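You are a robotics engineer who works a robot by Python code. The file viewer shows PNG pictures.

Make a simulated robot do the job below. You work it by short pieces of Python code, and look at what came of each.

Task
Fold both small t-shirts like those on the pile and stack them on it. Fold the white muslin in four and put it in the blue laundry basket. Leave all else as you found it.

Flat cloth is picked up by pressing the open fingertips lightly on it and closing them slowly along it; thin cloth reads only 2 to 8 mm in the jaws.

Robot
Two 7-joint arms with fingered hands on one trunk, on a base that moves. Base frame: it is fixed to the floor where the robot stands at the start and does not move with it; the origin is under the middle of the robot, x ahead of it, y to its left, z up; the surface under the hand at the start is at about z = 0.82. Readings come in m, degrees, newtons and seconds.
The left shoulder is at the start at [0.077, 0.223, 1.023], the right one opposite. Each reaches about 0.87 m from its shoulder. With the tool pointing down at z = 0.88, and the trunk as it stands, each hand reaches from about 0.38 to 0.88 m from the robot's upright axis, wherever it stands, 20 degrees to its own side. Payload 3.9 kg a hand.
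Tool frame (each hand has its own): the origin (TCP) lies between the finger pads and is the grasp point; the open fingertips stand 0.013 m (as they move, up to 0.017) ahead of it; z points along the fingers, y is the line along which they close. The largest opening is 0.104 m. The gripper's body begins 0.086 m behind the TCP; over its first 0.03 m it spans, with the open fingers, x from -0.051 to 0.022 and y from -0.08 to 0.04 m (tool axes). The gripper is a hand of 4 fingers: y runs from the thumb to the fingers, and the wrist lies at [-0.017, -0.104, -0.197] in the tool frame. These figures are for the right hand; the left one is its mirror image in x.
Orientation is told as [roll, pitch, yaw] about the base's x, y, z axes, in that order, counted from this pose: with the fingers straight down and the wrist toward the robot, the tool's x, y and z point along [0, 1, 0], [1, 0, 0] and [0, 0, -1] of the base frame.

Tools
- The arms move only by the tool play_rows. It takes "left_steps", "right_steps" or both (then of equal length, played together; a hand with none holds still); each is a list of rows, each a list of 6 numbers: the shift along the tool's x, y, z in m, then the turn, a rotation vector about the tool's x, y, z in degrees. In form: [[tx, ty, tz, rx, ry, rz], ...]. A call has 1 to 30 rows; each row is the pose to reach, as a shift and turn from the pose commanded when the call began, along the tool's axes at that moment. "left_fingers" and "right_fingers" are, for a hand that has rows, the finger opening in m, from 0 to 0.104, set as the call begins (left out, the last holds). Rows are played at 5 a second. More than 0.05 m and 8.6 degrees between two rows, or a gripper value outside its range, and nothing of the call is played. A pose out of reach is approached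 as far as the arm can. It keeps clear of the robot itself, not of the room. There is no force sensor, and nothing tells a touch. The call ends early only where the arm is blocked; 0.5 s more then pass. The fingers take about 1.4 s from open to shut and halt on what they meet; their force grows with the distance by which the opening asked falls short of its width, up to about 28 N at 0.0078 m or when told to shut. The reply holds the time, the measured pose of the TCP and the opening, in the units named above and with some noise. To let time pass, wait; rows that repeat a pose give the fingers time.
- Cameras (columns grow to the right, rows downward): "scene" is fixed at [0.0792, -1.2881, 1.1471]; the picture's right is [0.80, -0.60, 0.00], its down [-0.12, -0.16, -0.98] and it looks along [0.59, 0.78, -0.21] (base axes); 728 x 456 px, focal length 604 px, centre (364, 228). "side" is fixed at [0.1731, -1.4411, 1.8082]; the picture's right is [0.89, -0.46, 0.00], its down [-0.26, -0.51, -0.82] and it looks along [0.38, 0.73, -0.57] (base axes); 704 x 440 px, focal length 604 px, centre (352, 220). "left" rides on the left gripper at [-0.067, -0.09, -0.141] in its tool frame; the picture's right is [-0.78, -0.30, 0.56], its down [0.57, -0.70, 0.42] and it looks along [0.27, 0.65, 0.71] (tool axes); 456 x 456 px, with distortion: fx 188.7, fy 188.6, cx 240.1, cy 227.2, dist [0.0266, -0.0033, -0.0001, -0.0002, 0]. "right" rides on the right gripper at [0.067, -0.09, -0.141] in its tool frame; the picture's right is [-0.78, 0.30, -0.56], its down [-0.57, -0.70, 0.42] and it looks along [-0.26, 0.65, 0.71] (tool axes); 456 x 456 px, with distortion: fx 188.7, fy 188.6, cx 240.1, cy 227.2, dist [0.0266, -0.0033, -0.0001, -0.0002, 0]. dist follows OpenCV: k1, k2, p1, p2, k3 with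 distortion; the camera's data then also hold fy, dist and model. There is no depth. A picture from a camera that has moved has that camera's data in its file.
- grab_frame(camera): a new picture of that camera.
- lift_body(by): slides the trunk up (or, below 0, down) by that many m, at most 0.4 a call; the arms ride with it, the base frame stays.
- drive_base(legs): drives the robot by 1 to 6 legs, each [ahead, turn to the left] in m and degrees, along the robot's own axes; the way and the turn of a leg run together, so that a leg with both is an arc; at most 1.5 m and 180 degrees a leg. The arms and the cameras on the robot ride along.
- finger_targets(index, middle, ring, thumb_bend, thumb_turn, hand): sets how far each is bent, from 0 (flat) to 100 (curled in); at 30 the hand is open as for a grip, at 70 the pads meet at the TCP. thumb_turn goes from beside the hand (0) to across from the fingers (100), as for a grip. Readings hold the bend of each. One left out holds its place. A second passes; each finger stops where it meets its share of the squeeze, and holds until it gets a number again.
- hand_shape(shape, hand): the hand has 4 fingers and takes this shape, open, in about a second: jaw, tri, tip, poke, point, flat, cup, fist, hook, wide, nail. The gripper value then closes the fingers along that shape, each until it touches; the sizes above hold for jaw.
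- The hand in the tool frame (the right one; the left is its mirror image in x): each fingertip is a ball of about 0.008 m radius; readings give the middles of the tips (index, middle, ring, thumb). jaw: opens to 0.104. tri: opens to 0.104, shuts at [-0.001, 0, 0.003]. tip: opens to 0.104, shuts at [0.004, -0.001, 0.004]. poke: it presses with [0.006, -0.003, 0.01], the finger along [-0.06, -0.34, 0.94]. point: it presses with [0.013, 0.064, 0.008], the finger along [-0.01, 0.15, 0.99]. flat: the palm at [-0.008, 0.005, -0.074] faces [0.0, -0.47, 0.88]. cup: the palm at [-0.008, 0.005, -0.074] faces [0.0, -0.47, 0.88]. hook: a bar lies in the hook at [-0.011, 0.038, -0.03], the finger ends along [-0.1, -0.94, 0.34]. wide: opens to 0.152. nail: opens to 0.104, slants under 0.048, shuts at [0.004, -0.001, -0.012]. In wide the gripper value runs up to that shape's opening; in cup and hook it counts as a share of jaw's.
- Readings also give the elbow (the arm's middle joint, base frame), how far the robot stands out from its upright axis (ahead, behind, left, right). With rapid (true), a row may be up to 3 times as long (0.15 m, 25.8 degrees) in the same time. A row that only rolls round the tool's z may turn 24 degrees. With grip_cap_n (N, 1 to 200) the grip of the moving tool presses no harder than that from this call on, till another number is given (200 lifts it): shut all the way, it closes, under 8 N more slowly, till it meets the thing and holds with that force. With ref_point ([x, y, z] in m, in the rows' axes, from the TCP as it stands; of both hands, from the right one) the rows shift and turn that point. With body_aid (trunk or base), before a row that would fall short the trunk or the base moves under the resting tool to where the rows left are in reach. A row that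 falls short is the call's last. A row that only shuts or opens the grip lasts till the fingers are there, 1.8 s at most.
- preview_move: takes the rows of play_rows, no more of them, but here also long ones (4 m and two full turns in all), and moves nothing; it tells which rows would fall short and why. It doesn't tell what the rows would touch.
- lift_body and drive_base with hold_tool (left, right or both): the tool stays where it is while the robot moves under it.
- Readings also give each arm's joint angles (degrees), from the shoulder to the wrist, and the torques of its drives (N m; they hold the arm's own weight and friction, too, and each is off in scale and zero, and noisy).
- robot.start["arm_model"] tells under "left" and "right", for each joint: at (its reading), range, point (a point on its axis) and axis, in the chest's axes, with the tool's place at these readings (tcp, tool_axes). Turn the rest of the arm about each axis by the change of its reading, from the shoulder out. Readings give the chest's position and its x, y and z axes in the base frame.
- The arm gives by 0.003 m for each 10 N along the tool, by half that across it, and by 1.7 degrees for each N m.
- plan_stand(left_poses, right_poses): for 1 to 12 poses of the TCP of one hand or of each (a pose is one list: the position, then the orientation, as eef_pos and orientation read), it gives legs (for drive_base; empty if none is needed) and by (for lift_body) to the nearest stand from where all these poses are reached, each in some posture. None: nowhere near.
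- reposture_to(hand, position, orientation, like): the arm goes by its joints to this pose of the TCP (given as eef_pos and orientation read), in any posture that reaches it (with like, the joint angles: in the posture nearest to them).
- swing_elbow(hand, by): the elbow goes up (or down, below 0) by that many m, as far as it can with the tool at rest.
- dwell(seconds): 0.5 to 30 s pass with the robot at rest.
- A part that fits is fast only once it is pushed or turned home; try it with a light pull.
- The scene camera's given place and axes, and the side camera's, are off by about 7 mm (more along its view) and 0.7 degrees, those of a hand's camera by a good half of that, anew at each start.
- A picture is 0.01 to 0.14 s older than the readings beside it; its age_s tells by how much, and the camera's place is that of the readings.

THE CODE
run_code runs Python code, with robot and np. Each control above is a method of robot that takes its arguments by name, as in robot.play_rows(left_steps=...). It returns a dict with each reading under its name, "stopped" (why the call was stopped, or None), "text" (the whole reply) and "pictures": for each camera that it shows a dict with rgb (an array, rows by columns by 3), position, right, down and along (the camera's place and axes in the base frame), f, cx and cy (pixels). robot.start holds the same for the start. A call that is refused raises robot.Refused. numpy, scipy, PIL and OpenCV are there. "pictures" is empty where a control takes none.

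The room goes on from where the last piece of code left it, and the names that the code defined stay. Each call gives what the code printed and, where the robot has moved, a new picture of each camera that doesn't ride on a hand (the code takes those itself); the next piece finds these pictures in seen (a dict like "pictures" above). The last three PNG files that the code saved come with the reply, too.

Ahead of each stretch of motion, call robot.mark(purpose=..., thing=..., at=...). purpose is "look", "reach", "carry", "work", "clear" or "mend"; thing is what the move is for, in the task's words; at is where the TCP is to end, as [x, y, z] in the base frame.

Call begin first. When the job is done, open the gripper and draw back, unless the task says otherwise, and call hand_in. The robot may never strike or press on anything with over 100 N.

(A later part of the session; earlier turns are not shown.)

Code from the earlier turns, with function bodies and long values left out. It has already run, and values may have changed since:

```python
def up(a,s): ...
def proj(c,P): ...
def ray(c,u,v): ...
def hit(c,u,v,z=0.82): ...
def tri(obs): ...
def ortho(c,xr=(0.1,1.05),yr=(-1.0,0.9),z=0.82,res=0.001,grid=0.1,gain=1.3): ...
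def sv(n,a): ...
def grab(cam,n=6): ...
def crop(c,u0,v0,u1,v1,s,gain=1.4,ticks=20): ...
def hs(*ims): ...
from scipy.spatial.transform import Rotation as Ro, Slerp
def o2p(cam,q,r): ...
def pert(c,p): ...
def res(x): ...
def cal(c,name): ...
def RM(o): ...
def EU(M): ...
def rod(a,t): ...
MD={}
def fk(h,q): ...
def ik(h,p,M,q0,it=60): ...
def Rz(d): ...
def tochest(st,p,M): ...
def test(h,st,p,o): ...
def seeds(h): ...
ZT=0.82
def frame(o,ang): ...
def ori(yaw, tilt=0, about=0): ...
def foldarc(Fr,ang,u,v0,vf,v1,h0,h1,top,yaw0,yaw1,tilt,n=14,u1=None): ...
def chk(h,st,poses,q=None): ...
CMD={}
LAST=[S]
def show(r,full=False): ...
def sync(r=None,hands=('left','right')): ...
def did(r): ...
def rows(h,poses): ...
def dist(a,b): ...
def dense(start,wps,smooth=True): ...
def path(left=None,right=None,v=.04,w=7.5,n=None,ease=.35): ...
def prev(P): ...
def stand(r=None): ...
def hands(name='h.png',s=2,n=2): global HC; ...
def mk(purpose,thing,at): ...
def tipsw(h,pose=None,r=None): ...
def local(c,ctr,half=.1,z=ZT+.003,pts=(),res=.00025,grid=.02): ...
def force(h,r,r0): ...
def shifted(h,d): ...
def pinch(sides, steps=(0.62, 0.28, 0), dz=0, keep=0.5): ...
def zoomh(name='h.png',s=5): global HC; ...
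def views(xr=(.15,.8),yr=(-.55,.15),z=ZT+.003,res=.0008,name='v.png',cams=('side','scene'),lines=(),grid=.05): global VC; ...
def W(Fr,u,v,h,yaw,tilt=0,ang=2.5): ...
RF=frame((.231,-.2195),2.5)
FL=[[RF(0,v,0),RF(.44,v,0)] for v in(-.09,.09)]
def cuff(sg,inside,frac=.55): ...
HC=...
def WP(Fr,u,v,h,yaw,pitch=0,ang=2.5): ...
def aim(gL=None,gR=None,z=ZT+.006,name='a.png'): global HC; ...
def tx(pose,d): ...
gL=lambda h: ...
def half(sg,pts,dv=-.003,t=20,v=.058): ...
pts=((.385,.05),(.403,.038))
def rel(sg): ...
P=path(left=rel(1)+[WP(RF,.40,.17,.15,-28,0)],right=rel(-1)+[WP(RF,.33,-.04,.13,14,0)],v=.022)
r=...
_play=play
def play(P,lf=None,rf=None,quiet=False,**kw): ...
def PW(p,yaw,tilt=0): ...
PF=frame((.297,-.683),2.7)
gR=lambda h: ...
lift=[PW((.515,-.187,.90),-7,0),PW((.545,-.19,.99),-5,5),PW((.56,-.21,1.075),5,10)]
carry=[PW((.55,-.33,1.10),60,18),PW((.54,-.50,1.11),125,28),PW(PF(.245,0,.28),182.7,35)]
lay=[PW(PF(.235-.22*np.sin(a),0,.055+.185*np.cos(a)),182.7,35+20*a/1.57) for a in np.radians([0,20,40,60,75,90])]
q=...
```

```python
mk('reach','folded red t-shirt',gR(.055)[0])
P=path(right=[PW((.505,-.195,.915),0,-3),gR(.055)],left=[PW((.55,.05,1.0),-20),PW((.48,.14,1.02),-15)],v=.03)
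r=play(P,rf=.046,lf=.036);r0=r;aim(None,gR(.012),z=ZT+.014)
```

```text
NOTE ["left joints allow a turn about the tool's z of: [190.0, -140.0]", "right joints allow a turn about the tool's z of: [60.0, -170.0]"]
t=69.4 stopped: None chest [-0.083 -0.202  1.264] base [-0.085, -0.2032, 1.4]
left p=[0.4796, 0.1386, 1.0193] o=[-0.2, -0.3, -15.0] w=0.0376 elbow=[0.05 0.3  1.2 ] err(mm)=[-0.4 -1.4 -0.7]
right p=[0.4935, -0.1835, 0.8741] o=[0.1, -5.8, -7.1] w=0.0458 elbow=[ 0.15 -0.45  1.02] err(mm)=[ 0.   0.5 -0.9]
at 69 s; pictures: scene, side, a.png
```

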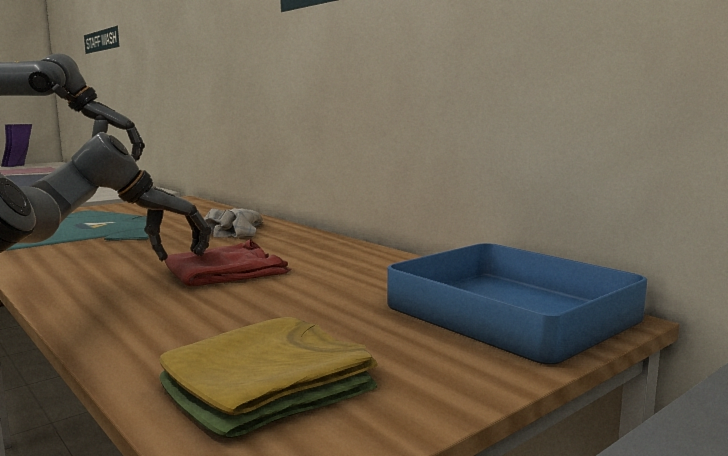

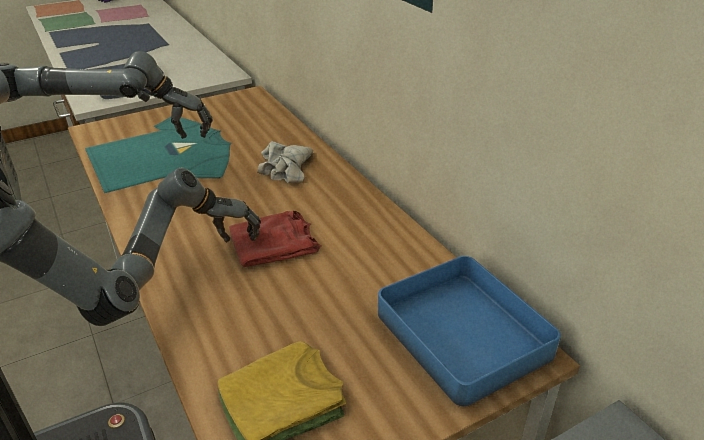

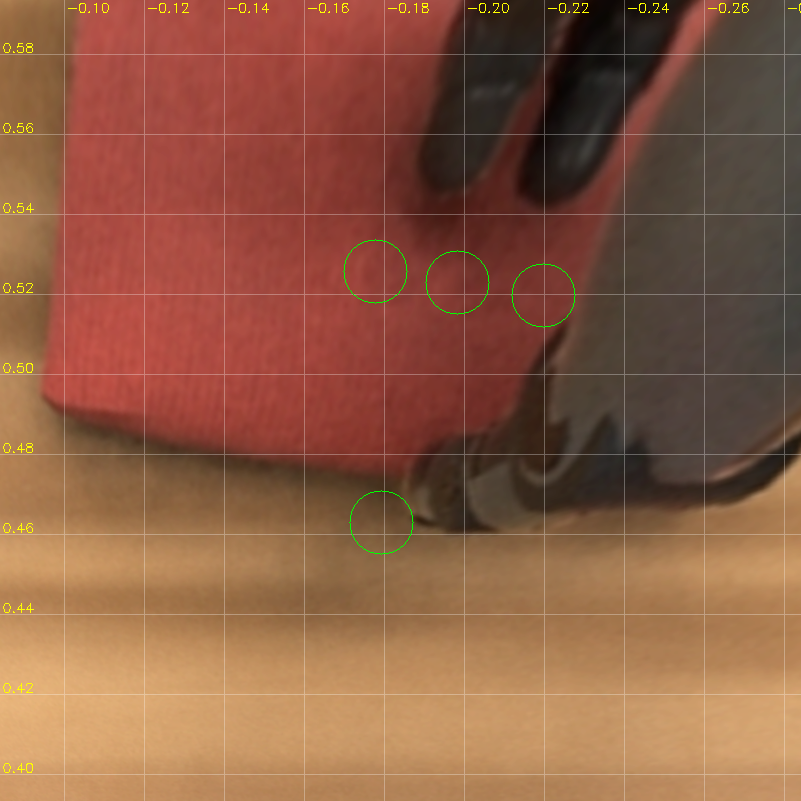

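```python
def play(P,lf=None,rf=None,quiet=False,**kw):
    n=len(next(iter(P.values())));k=-(-n//30);m=-(-n//k)
    for i in range(0,n,m):
        r=_play({h:x[i:i+m] for h,x in P.items()},lf,rf,True,**kw)
        ex=[l for l in r['text'].split('\n') if not l.startswith(('left_','right_','time_s','trunk tr','robot x','stands','chest','left joints','right joints'))]
        e=max(np.linalg.norm(np.array(r[h+'_eef_pos'])-CMD[h][0]) for h in P)
        if ex: print('NOTE',ex)
        if e>.01:
            show(r,True);sync(r,list(P));raise RuntimeError('off by %.3f'%e)
    if not quiet:show(r)
    return r
gR=lambda h:PW((.489,-.181,ZT+h),-7,-7)
r=play(path(right=[gR(.0145)],v=.01));print(force('right',r,r0))
sv('a.png',crop(grab('scene',2),100,200,330,320,7))
mk('work','pinch fold of red t-shirt',gR(.014)[0])
r=pinch({'right':(.046,1)},steps=(.62,.28,0),dz=-.001,keep=.3);show(r,True)
print(force('right',r,r0));zoomh()
sv('b.png',crop(grab('scene',2),100,200,330,320,7))
```

```text
t=70.9 stopped: None chest [-0.084 -0.202  1.264] base [-0.085, -0.2032, 1.3]
left p=[0.4791, 0.1388, 1.0195] o=[-0.2, -0.3, -15.0] w=0.0376 elbow=[0.05 0.3  1.2 ] err(mm)=[-0.9 -1.2 -0.5]
right p=[0.4889, -0.1805, 0.8371] o=[0.2, -7.0, -7.1] w=0.0463 elbow=[ 0.14 -0.45  1.01] err(mm)=[-0.1  0.5  2.6]
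[ 1.4 -1.5  5.7]
t=73.5 stopped: None chest [-0.085 -0.202  1.264] base [-0.085, -0.2032, 1.4]
left p=[0.4782, 0.1391, 1.0196] o=[-0.2, -0.4, -15.0] w=0.0376 elbow=[0.05 0.3  1.2 ] err(mm)=[-1.8 -0.9 -0.4]
   q [15.5, 77.4, -20.4, 116.8, 63.7, -55.6, 23.2] 
   tau [12.24, 9.82, 13.96, 2.69, -1.26, 0.73, 0.01] 
   tips [[-0.0087, 0.026, 0.0052], [0.0119, 0.0255, 0.0042], [0.0316, 0.026, -0.0001], [-0.0006, -0.0262, 0.0026]] [56.0, 56.0, 56.0, 56.0, 100.0]
right p=[0.5013, -0.1815, 0.8382] o=[0.2, -7.0, -6.9] w=0.0100 elbow=[ 0.15 -0.45  1.02] err(mm)=[-1.3  1.2  4.7]
   q [28.1, 13.2, -56.0, 83.6, -11.7, -72.4, 74.8] 
   tau [8.75, -1.25, 2.37, 3.4, 0.32, 0.07, -0.01] 
   tips [[0.0082, 0.0114, 0.0028], [-0.0107, 0.0119, 0.0029], [-0.0295, 0.0087, 0.0014], [0.0015, -0.0044, -0.0015]] [67.0, 67.0, 70.0, 67.0, 100.0]
[-0.6 -0.4  9. ]
at 74 s; pictures: scene, side, a.png, h.png, b.png
```

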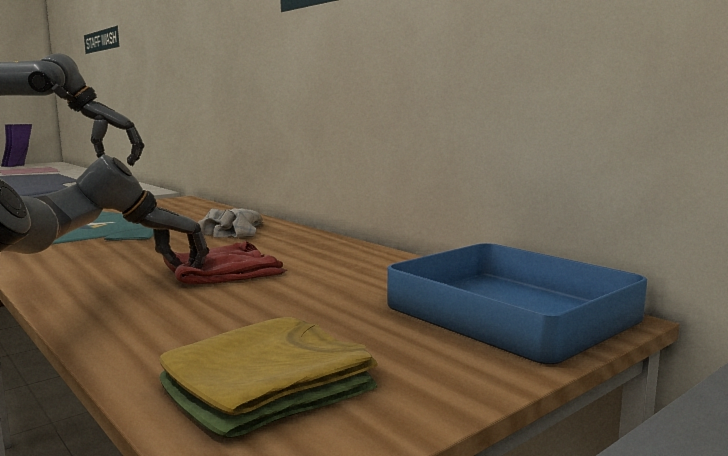

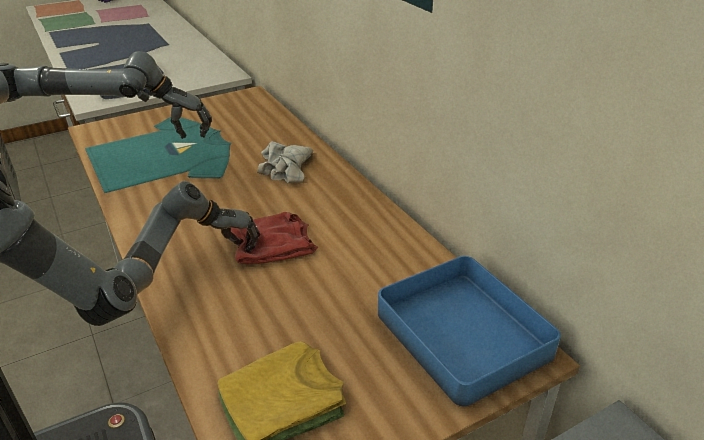

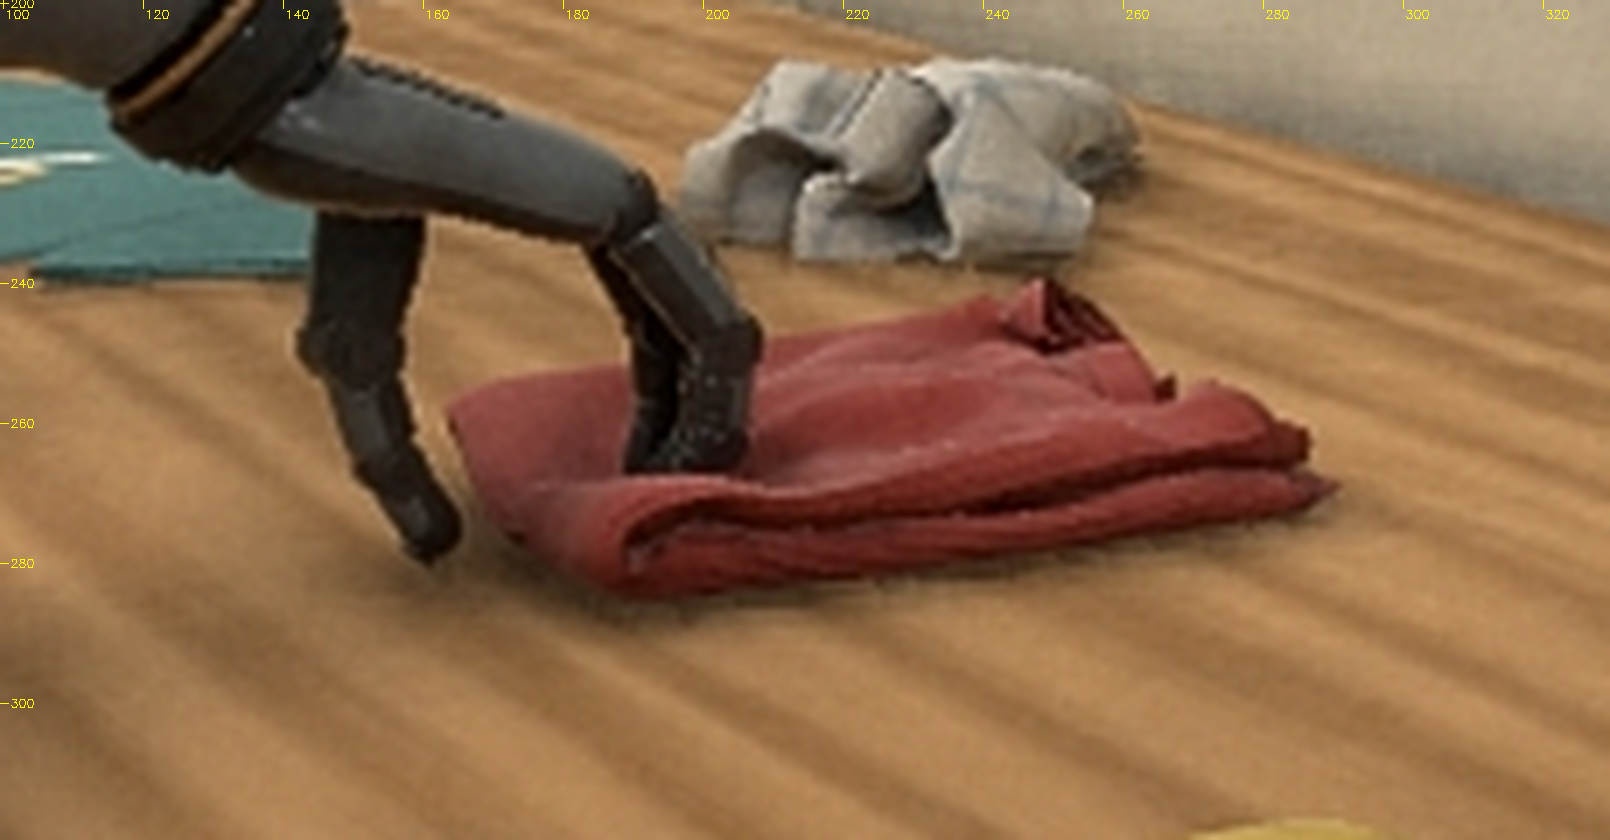

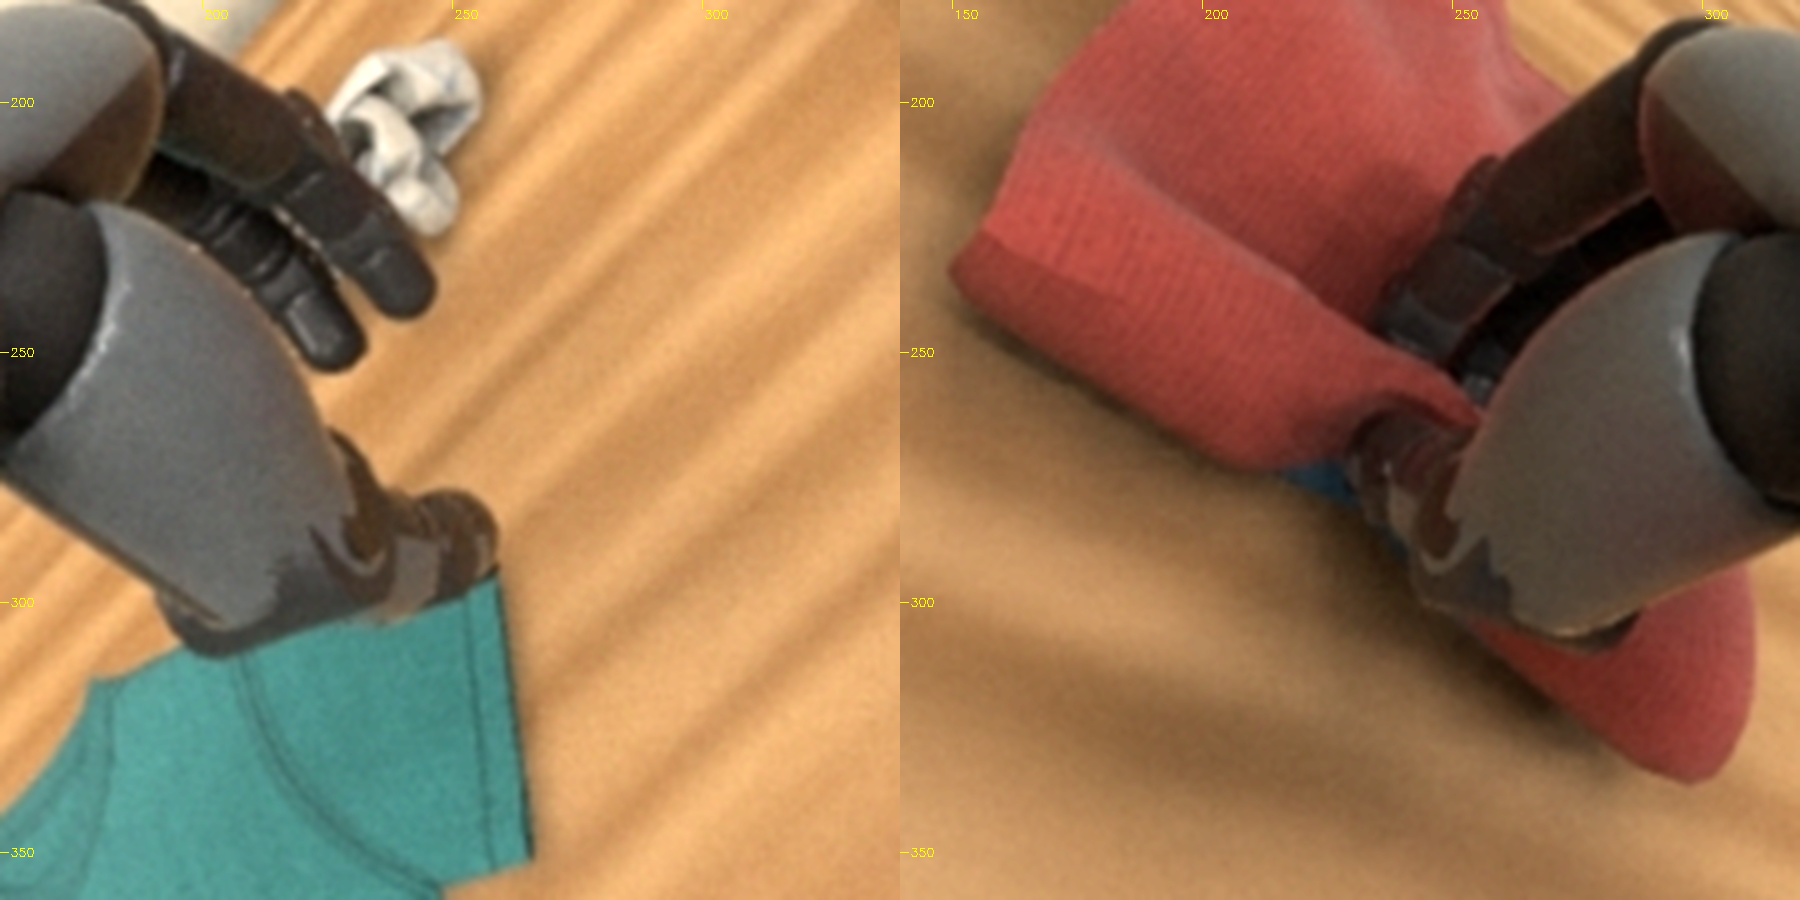

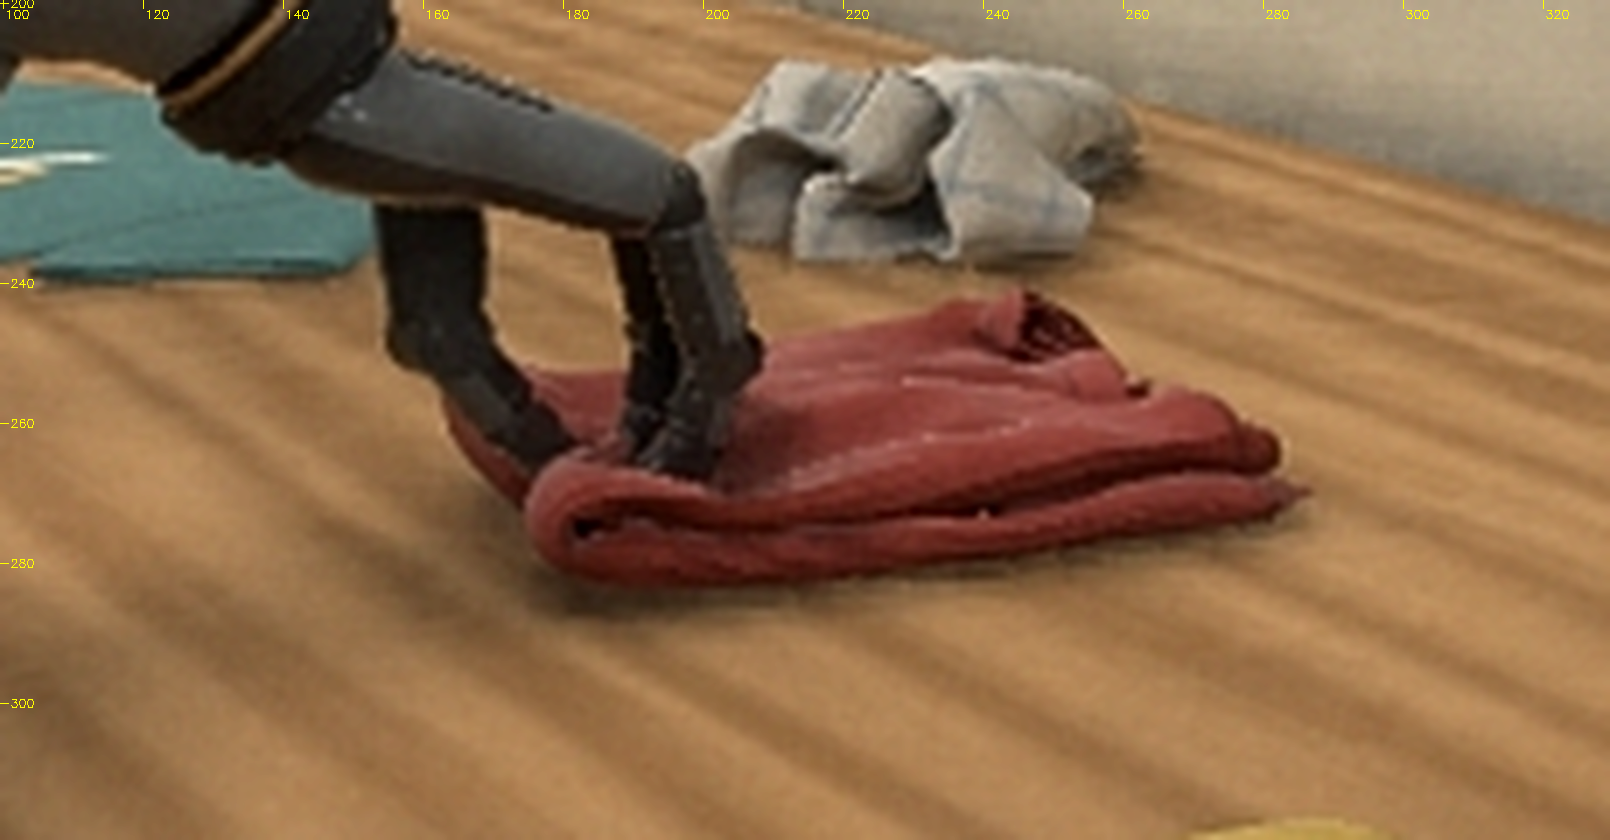

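```python
mk('carry','folded red t-shirt',PF(.012,0,.055))
lift=[PW((.512,-.184,.90),-7,-3),PW((.54,-.188,.99),-6,2),PW((.56,-.20,1.07),0,6)]
r=play(path(right=lift,v=.025))
sv('a.png',hs(crop(grab('scene',2),120,60,330,320,4),crop(grab('side',2),170,90,350,290,5)));hands()
```

```text
t=75.9 stopped: None chest [-0.083 -0.202  1.264] base [-0.085, -0.2032, 1.4]
left p=[0.4799, 0.1388, 1.0188] o=[-0.2, -0.3, -15.0] w=0.0376 elbow=[0.05 0.3  1.2 ] err(mm)=[-0.1 -1.2 -1.2]
right p=[0.5613, -0.2002, 1.0696] o=[0.3, 6.4, 0.3] w=0.0044 elbow=[ 0.26 -0.44  1.12] err(mm)=[ 1.3 -0.2 -0.4]
at 77 s; pictures: scene, side, a.png, h.png
```

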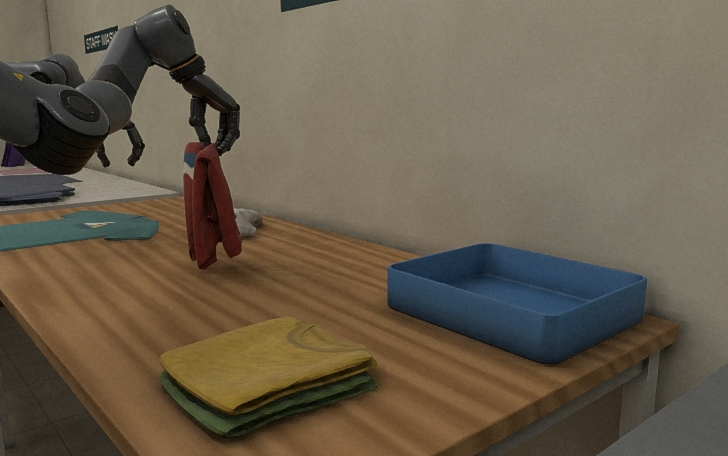

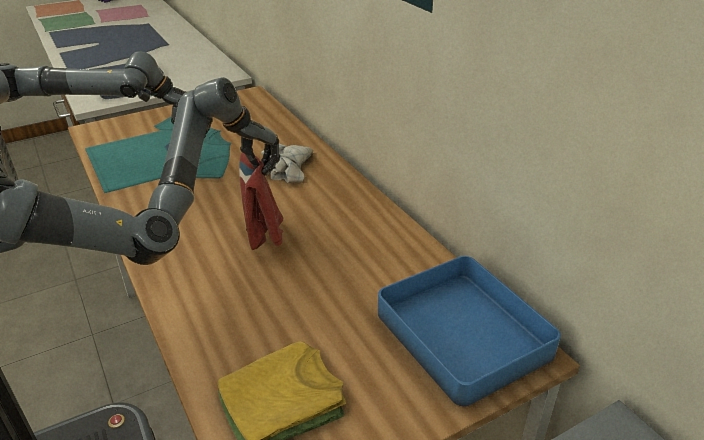

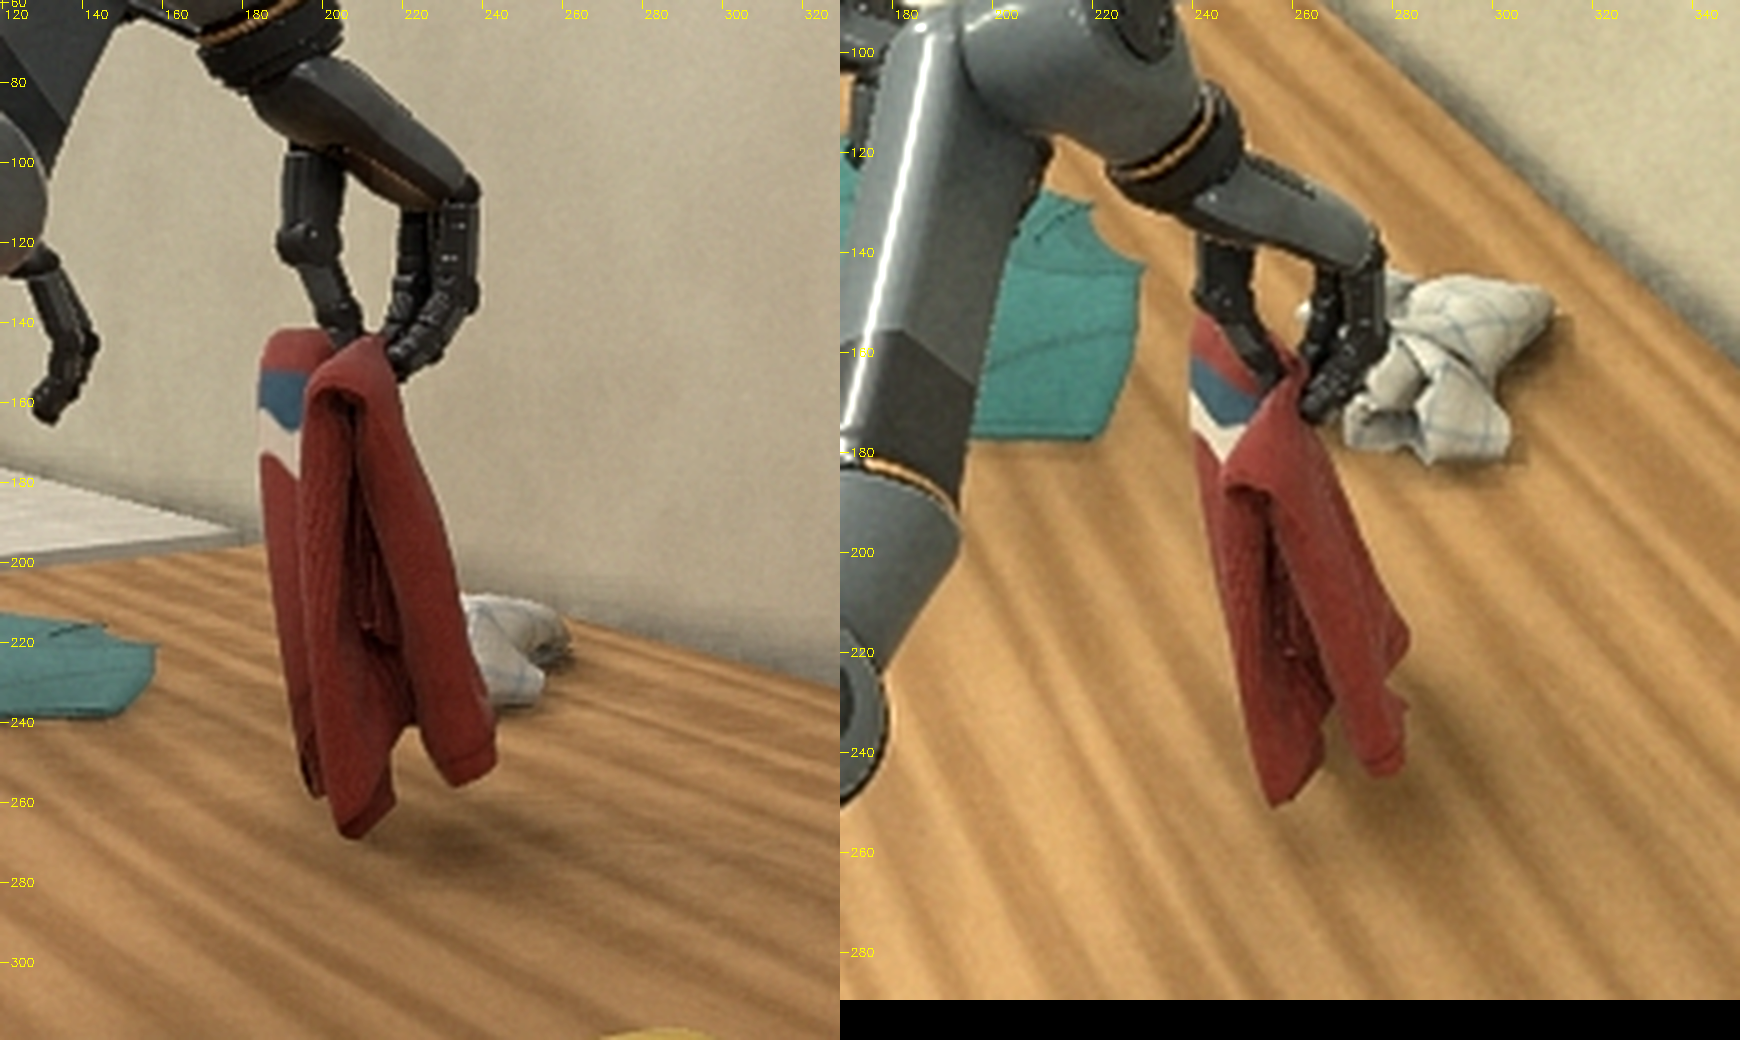

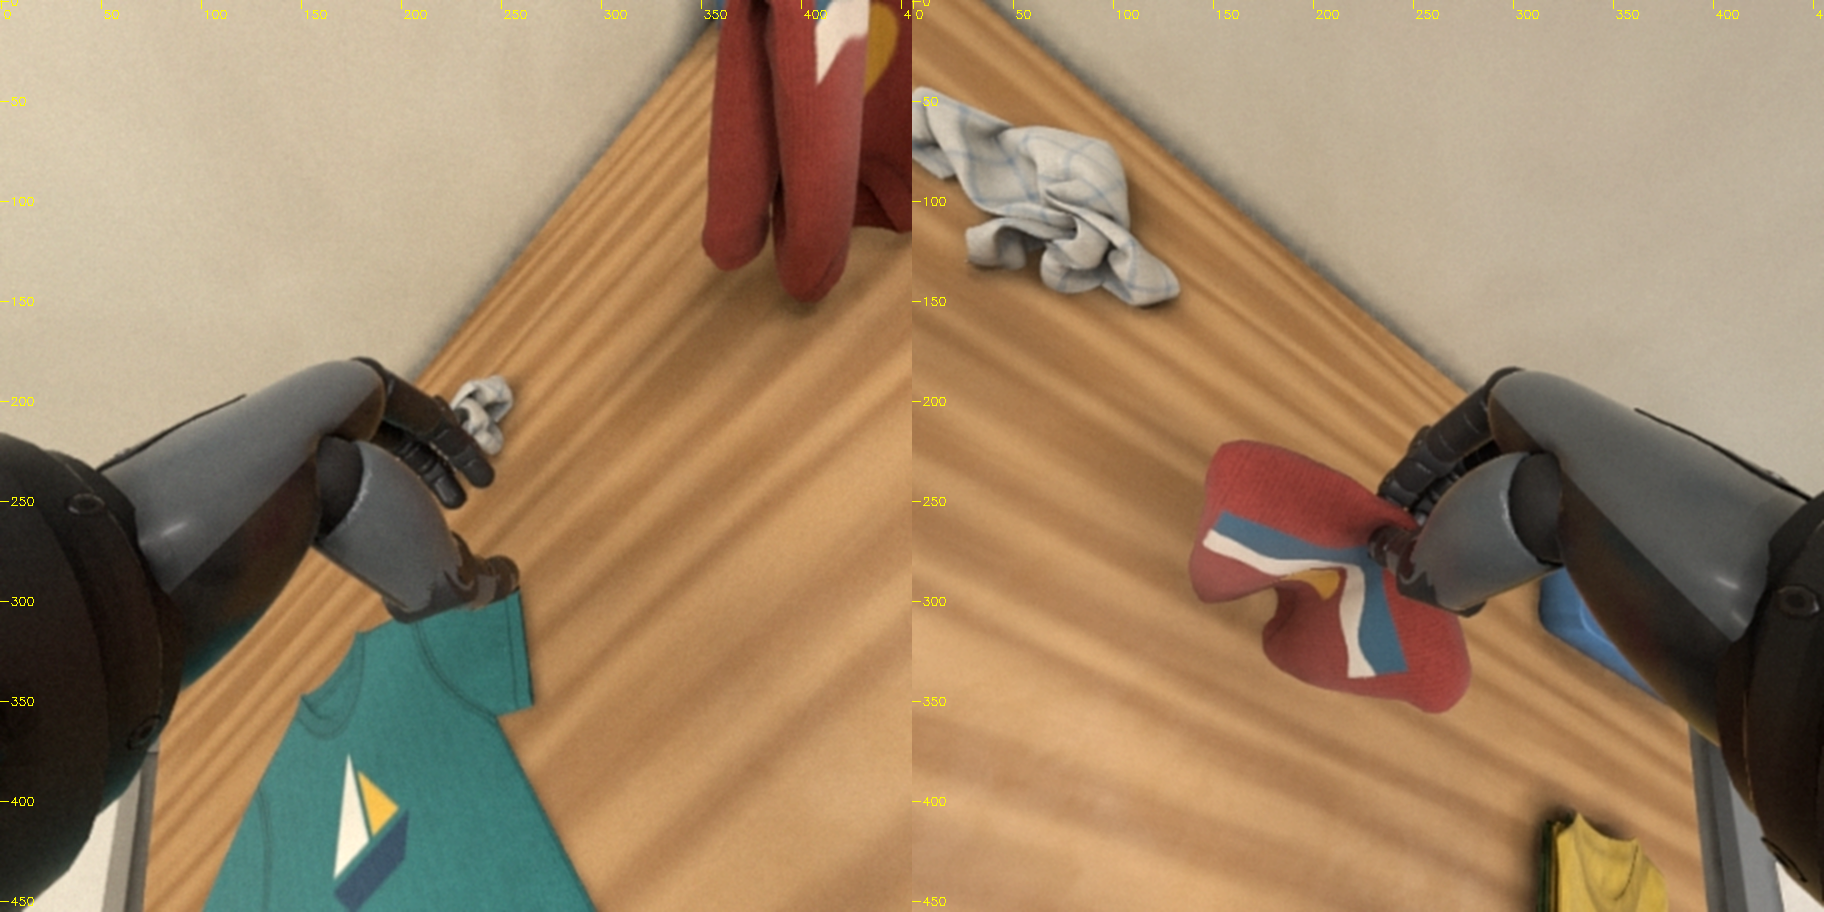

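```python
carry=[PW((.555,-.32,1.10),60,16),PW((.54,-.50,1.11),125,27),PW(PF(.235,0,.275),182.7,35)]
lay=[PW(PF(.235-.22*np.sin(a),0,.055+.185*np.cos(a)),182.7,35+20*a/1.57) for a in np.radians([20,40,60,75,90])]
r=prev({'right':carry+lay})
if 'every row' in r['text']:
    r=play(path(right=carry,v=.03,w=7.5),quiet=True);show(r,True)
VC={k:cal(grab(k,2),k) for k in('scene','side')}
sv('a.png',hs(crop(VC['scene'],150,60,430,440,3),crop(VC['side'],200,170,400,440,4)));hands()
```

```text
preview: right hand would fall short: row 3, 4, 5, 6, 7, 8 (row 3: joint 3, 7 at its end (1 is at the shoulder); short by 0.005 m and 11.0 degrees; another posture of the arm reaches the last pose; with body_aid the robot looks for a place from which the rows are in reach)
right fingertips at the last pose, as now bent (base frame): [[0.309, -0.691, 0.862], [0.308, -0.672, 0.863], [0.309, -0.653, 0.87], [0.314, -0.684, 0.877]]
at 78 s; pictures: scene, side, a.png, h.png
```

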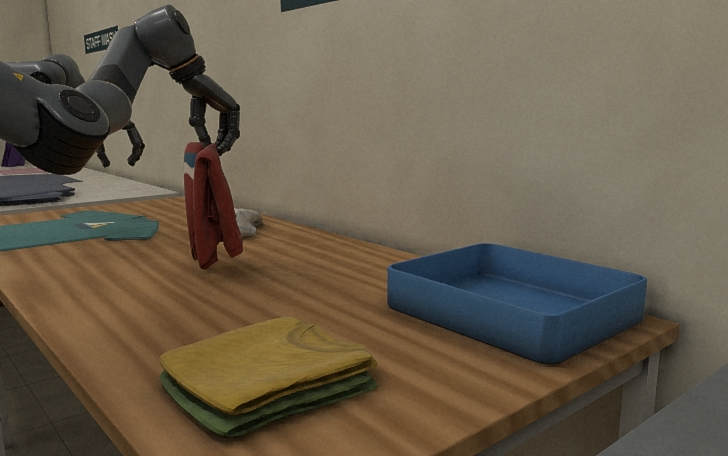

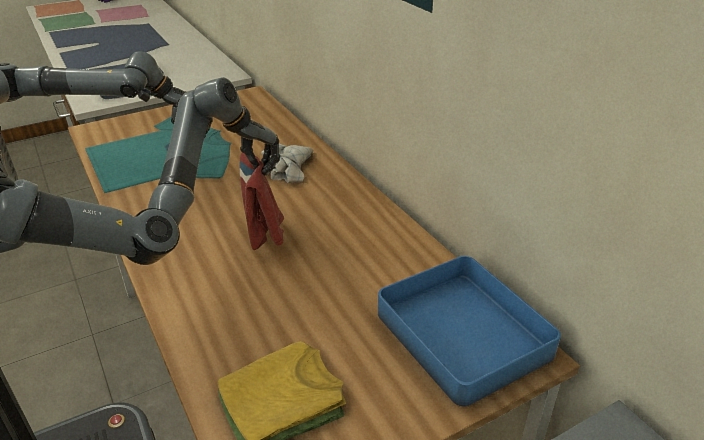

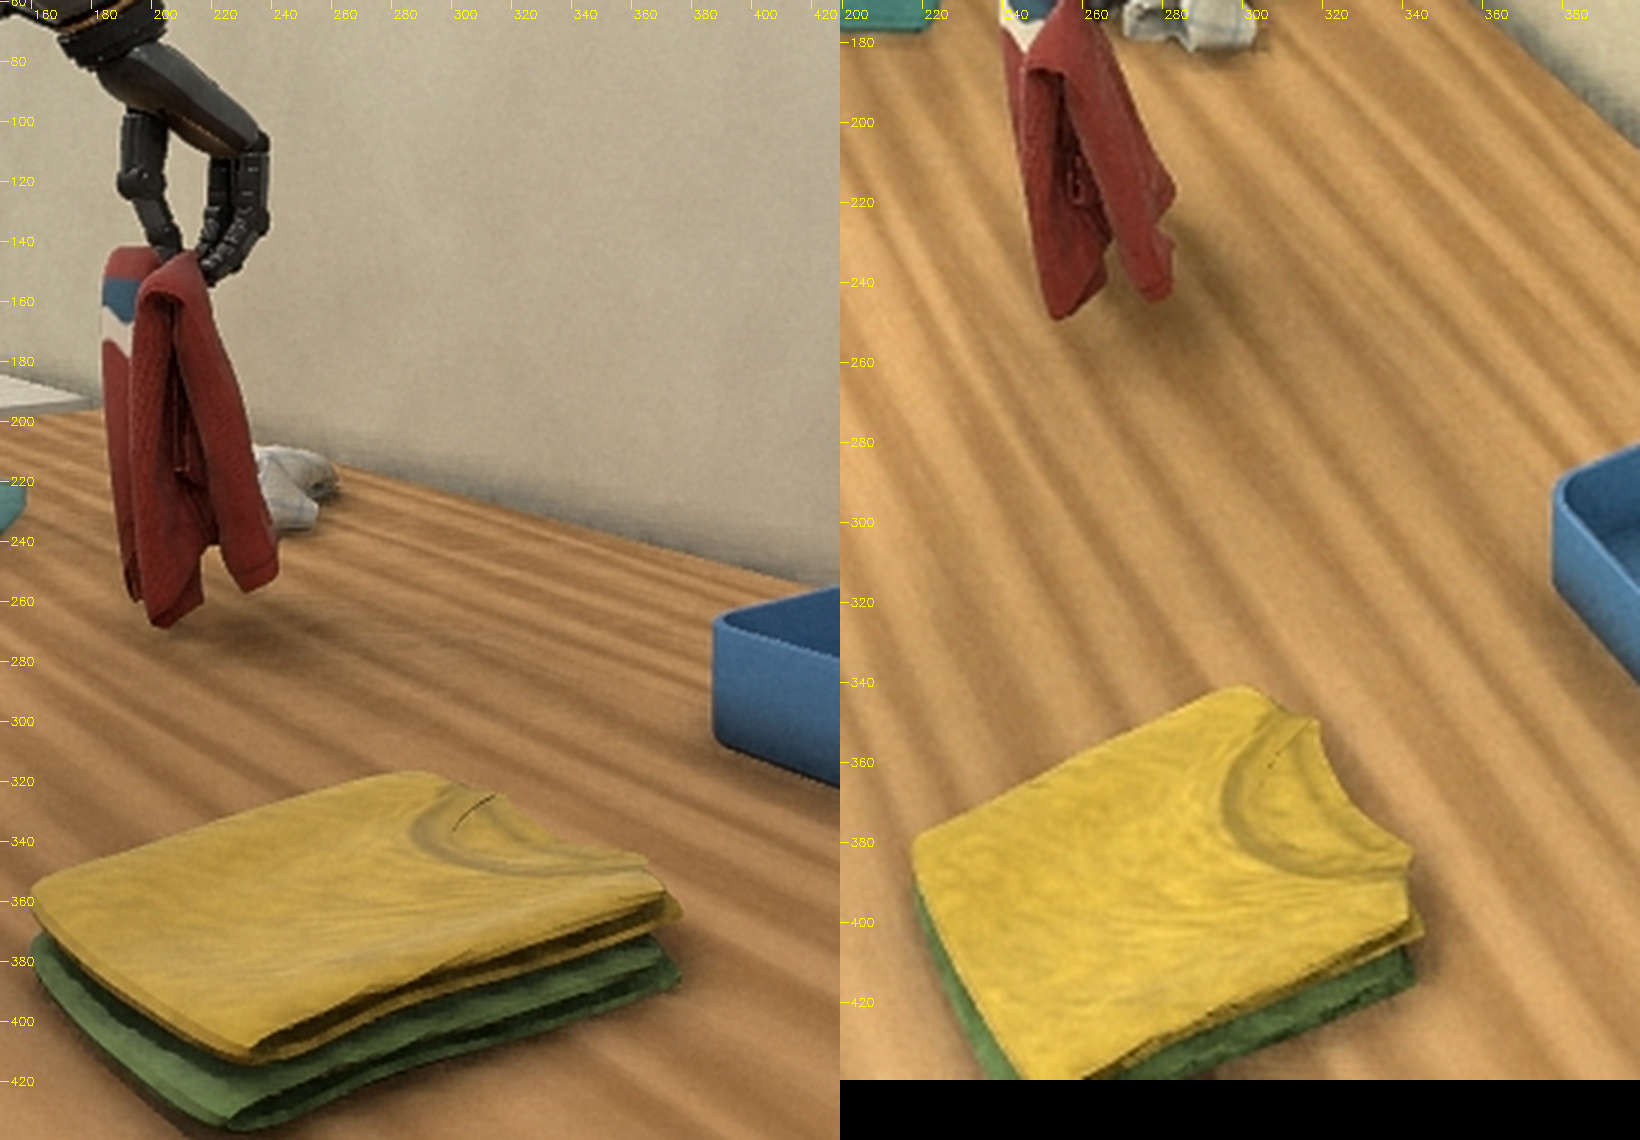

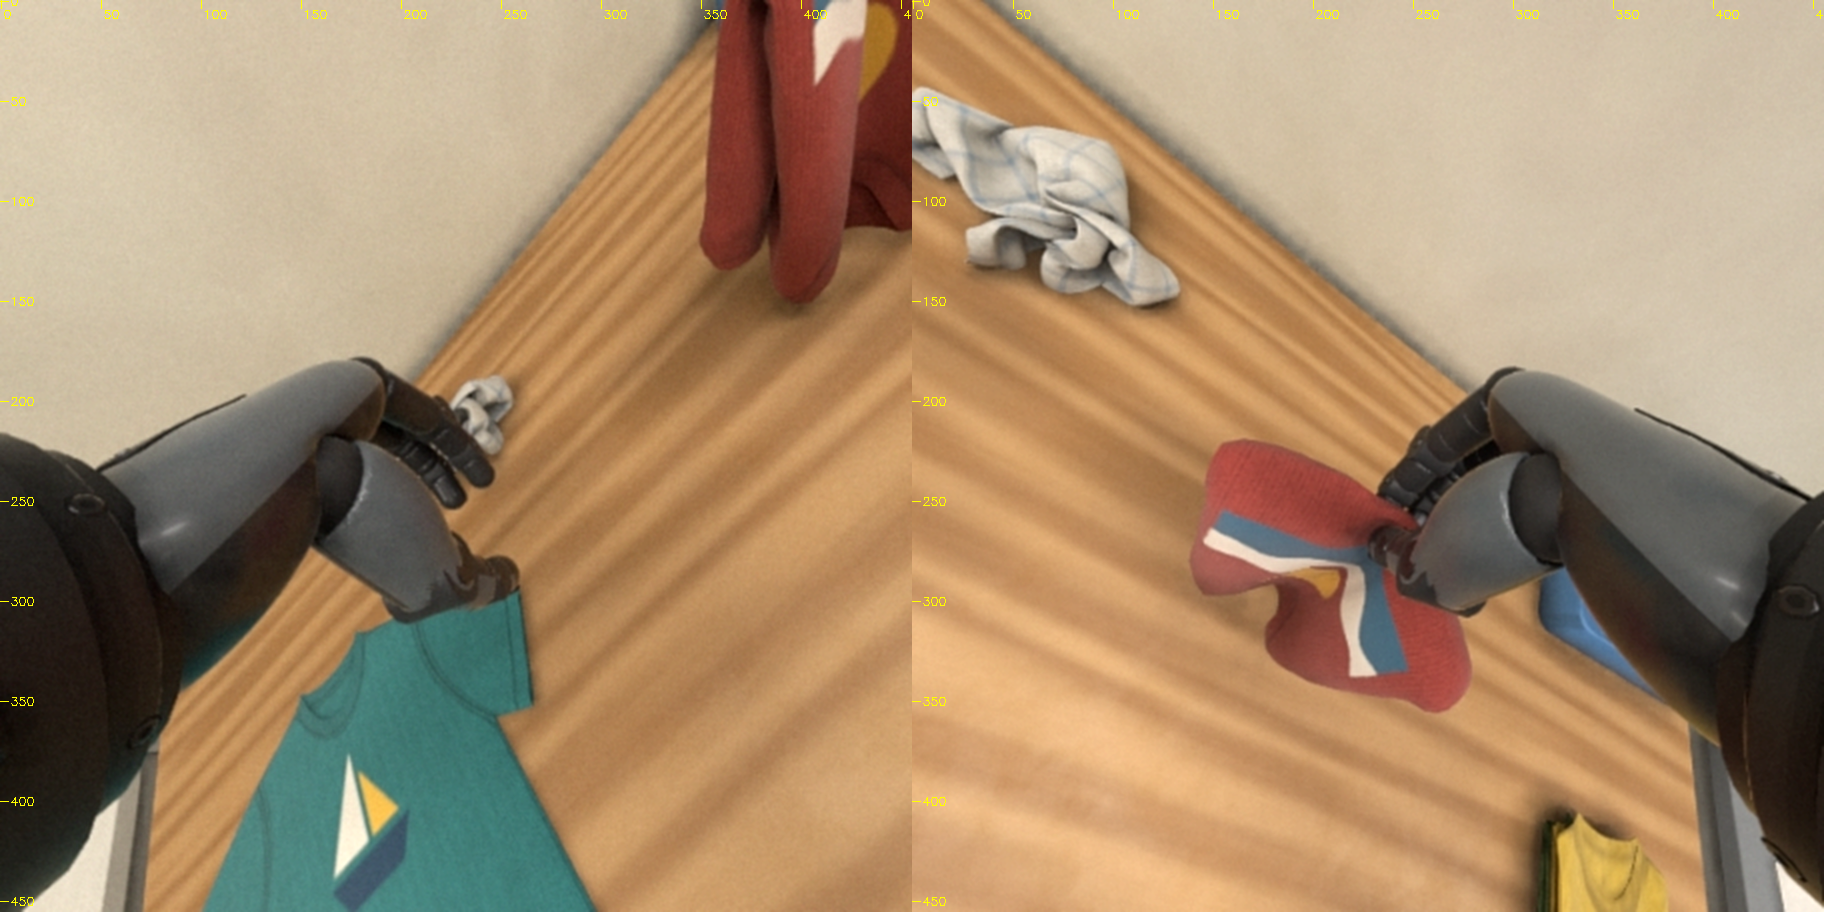

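```python
print(LAST[0]['right_joint angles'])
def pv(wps,h='right',dense=False):
    if dense:
        x=path(**{h:wps},v=.045,w=8.3)[h];k=-(-len(x)//30);wps=(x[::-1][::k])[::-1]
    t=robot.preview_move(**{h+'_steps':rows(h,wps)})['text'].split('\n')[0];print(len(wps),t[:260])
pv(carry+lay,dense=True)
for t in (10,20,27):
    c=[PW((.555,-.32,1.09),60,t*.4),PW((.53,-.50,1.10),125,t*.8),PW(PF(.225,0,.275),182.7,t)]
    l=[PW(PF(.225-.21*np.sin(a),0,.055+.185*np.cos(a)),182.7,t+20*a/1.57) for a in np.radians([20,40,60,75,90])]
    print(t);pv(c+l)
for c0 in [PW((.52,-.42,1.09),20,10),PW((.5,-.25,1.09),80,10),PW((.48,-.36,1.09),80,10),PW((.56,-.22,1.09),90,20)]:
    pv([c0]+carry[1:]+lay)
```

```text
[53.7, 15.6, -36.4, 88.6, 23.6, -97.8, 50.7]
17 right hand would fall short: row 13, 14, 15, 16 (row 13: joint 6, 7 at its end (1 is at the shoulder); short by 0.004 m and 18.0 degrees; another posture of the arm reaches the last pose; with body_aid the robot looks for a place from which the rows are in rea
10
8 right hand would fall short: row 4, 5, 6, 7, 8 (row 4: joint 3, 7 at its end (1 is at the shoulder); short by 0.054 m and 4.0 degrees; another posture of the arm reaches the last pose; with body_aid the robot looks for a place from which the rows are in reach)
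20
8 right hand would fall short: row 4, 5, 6, 7, 8 (row 4: joint 3, 7 at its end (1 is at the shoulder); short by 0.087 m and 6.0 degrees; another posture of the arm reaches the last pose; with body_aid the robot looks for a place from which the rows are in reach)
27
8 right hand would fall short: row 3, 4, 5, 6, 7, 8 (row 3: joint 3, 7 at its end (1 is at the shoulder); short by 0.004 m and 8.0 degrees; another posture of the arm reaches the last pose; with body_aid the robot looks for a place from which the rows are in rea
8 right hand would fall short: row 3, 4, 5, 6, 7, 8 (row 3: joint 3, 7 at its end (1 is at the shoulder); short by 0.005 m and 11.0 degrees; another posture of the arm reaches the last pose; with body_aid the robot looks for a place from which the rows are in re
8 right hand would fall short: row 3, 4, 5, 6, 7, 8 (row 3: joint 3, 7 at its end (1 is at the shoulder); short by 0.005 m and 11.0 degrees; another posture of the arm reaches the last pose; with body_aid the robot looks for a place from which the rows are in re
8 right hand would fall short: row 3, 4, 5, 6, 7, 8 (row 3: joint 3, 7 at its end (1 is at the shoulder); short by 0.005 m and 11.0 degrees; another posture of the arm reaches the last pose; with body_aid the robot looks for a place from which the rows are in re
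8 right hand would fall short: row 3, 4, 5, 6, 7, 8 (row 3: joint 3, 7 at its end (1 is at the shoulder); short by 0.005 m and 11.0 degrees; another posture of the arm reaches the last pose; with body_aid the robot looks for a place from which the rows are in re
at 78 s; pictures: scene, side
```

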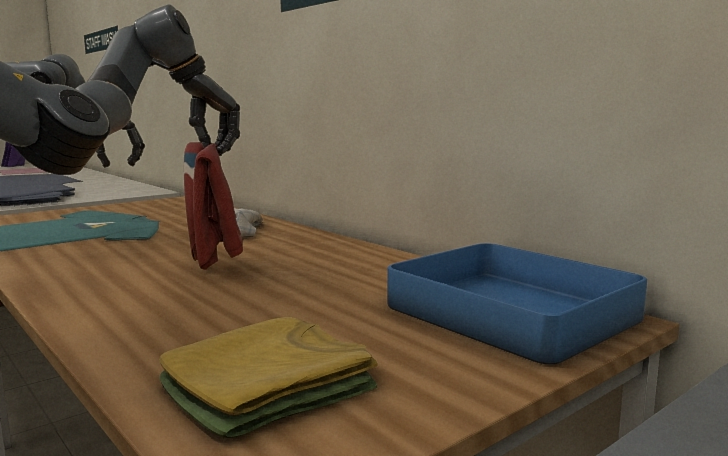

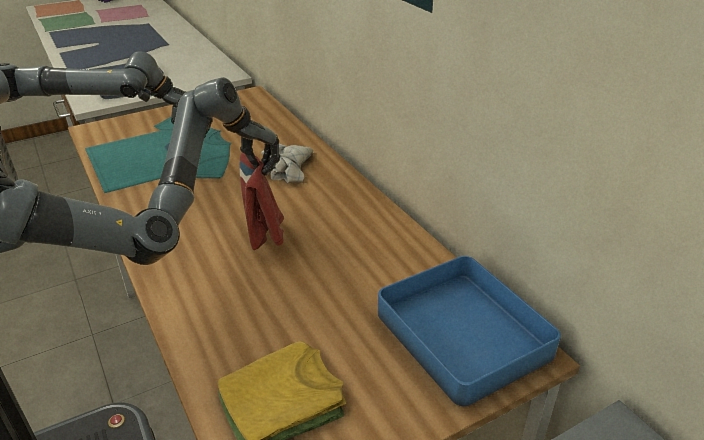

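```python
def selfm(h,st,pose,q0):
    pc,Mc=tochest(st,*pose);q,e,mg,ps=ik(h,pc,Mc,q0);out=[]
    for sg in(1,-1):
        qq=q.copy();n0=None
        for k in range(40):
            pp,MM,ps,ax=fk(h,qq);J=np.vstack([np.cross(ax,pp-ps).T,.25*ax.T]);n=np.linalg.svd(J)[2][-1]
            n=n*sg*np.sign(n[2]) if n0 is None else n*np.sign(n@n0);n0=n;qq=qq+.1*n
            for _ in range(4):
                pp,MM,ps,ax=fk(h,qq);J=np.vstack([np.cross(ax,pp-ps).T,.25*ax.T]);qq=qq+np.linalg.pinv(J)@np.r_[pc-pp,.25*Ro.from_matrix(Mc@MM.T).as_rotvec()]
            rg=MD[h]['rg'];mg=np.degrees(np.minimum(qq-rg[:,0],rg[:,1]-qq)).min();out.append((mg,ps[3,2]+st[3],np.degrees(qq).round()))
    return out
qs=np.radians([78,82,-76,81,102,-90,-167])
o=selfm('right',stand(),carry[-1],qs)
for a in o[:12:2]+o[40:52:2]:print('%.0f %.2f'%a[:2],a[2])
s0=stand()
for st in [s0,(s0[0],s0[1],s0[2],1.36),(s0[0],s0[1],20,s0[3]),(s0[0],s0[1],-20,s0[3]),(0,-.2,1,s0[3]),(0,-.2,25,s0[3]),(-.02,-.33,1,s0[3])]:
    print(np.round(st,2),[ '%.0f'%max(a[0] for a in selfm('right',st,p,qs)) for p in (carry[-1],PW(PF(.225,0,.275),182.7,15),lay[0],lay[2],lay[4])])
```

```text
6 1.32 [  73.   84.  -70.   84.  100.  -90. -166.]
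7 1.31 [  66.   83.  -62.   84.   97.  -93. -165.]
7 1.29 [  60.   81.  -53.   84.   94.  -96. -165.]
7 1.28 [  55.   79.  -45.   84.   90.  -99. -165.]
7 1.26 [  50.   75.  -36.   83.   85. -102. -165.]
6 1.24 [  47.   71.  -29.   83.   80. -106. -166.]
6 1.34 [  79.   85.  -79.   84.  103.  -88. -166.]
5 1.35 [  85.   85.  -88.   84.  106.  -85. -167.]
4 1.36 [  92.   85.  -96.   84.  108.  -83. -168.]
4 1.37 [  98.   84. -105.   83.  111.  -81. -168.]
2 1.39 [ 104.   83. -114.   83.  115.  -78. -170.]
1 1.40 [ 110.   81. -122.   82.  118.  -76. -171.]
[-0.08 -0.2   1.15  1.26] ['7', '-0', '12', '14', '34']
[-0.08 -0.2   1.15  1.36] ['7', '-1', '13', '24', '50']
[-0.08 -0.2  20.    1.26] ['3', '1', '5', '2', '1']
[ -0.08  -0.2  -20.     1.26] ['-2', '-4', '10', '20', '26']
[ 0.   -0.2   1.    1.26] ['12', '8', '11', '3', '26']
[ 0.   -0.2  25.    1.26] ['3', '3', '-6', '-16', '-10']
[-0.02 -0.33  1.    1.26] ['29', '20', '13', '-1', '10']
at 78 s; pictures: none, as the robot has not moved
```

```python
def mkplan(y0,t0,u0=.235,t1=55):
    c=[PW((.555,-.32,1.10),55,t0*.45),PW((.54,-.50,1.11),115,t0*.8),PW(PF(u0,0,.275),y0,t0)]
    l=[PW(PF(u0-(u0-.015)*np.sin(a),0,.055+.185*np.cos(a)),y0+(182.7-y0)*min(1,a/1.1),t0+(t1-t0)*a/1.57) for a in np.radians([20,40,60,75,90])]
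    return c,l
for y0,t0 in((175,35),(170,35),(165,35),(172,45),(160,30)):
    c,l=mkplan(y0,t0);print(y0,t0);pv(c+l);pv(c+l,dense=True)
```

```text
175 35
8 every row is in reach
17 right hand would fall short: row 15 (row 15: joint 6, 7 at its end (1 is at the shoulder); short by 0.001 m and 4.0 degrees; another posture of the arm reaches the last pose; with body_aid the robot looks for a place from which the rows are in reach)
170 35
8 every row is in reach
17 right hand would fall short: row 15 (row 15: joint 6, 7 at its end (1 is at the shoulder); short by 0.002 m and 3.0 degrees; another posture of the arm reaches the last pose; with body_aid the robot looks for a place from which the rows are in reach)
165 35
8 every row is in reach
16 right hand would fall short: row 14 (row 14: joint 6, 7 at its end (1 is at the shoulder); short by 0.001 m and 5.0 degrees; another posture of the arm reaches the last pose; with body_aid the robot looks for a place from which the rows are in reach)
172 45
8 every row is in reach
17 every row is in reach
160 30
8 every row is in reach
16 every row is in reach
at 78 s; pictures: scene, side
```

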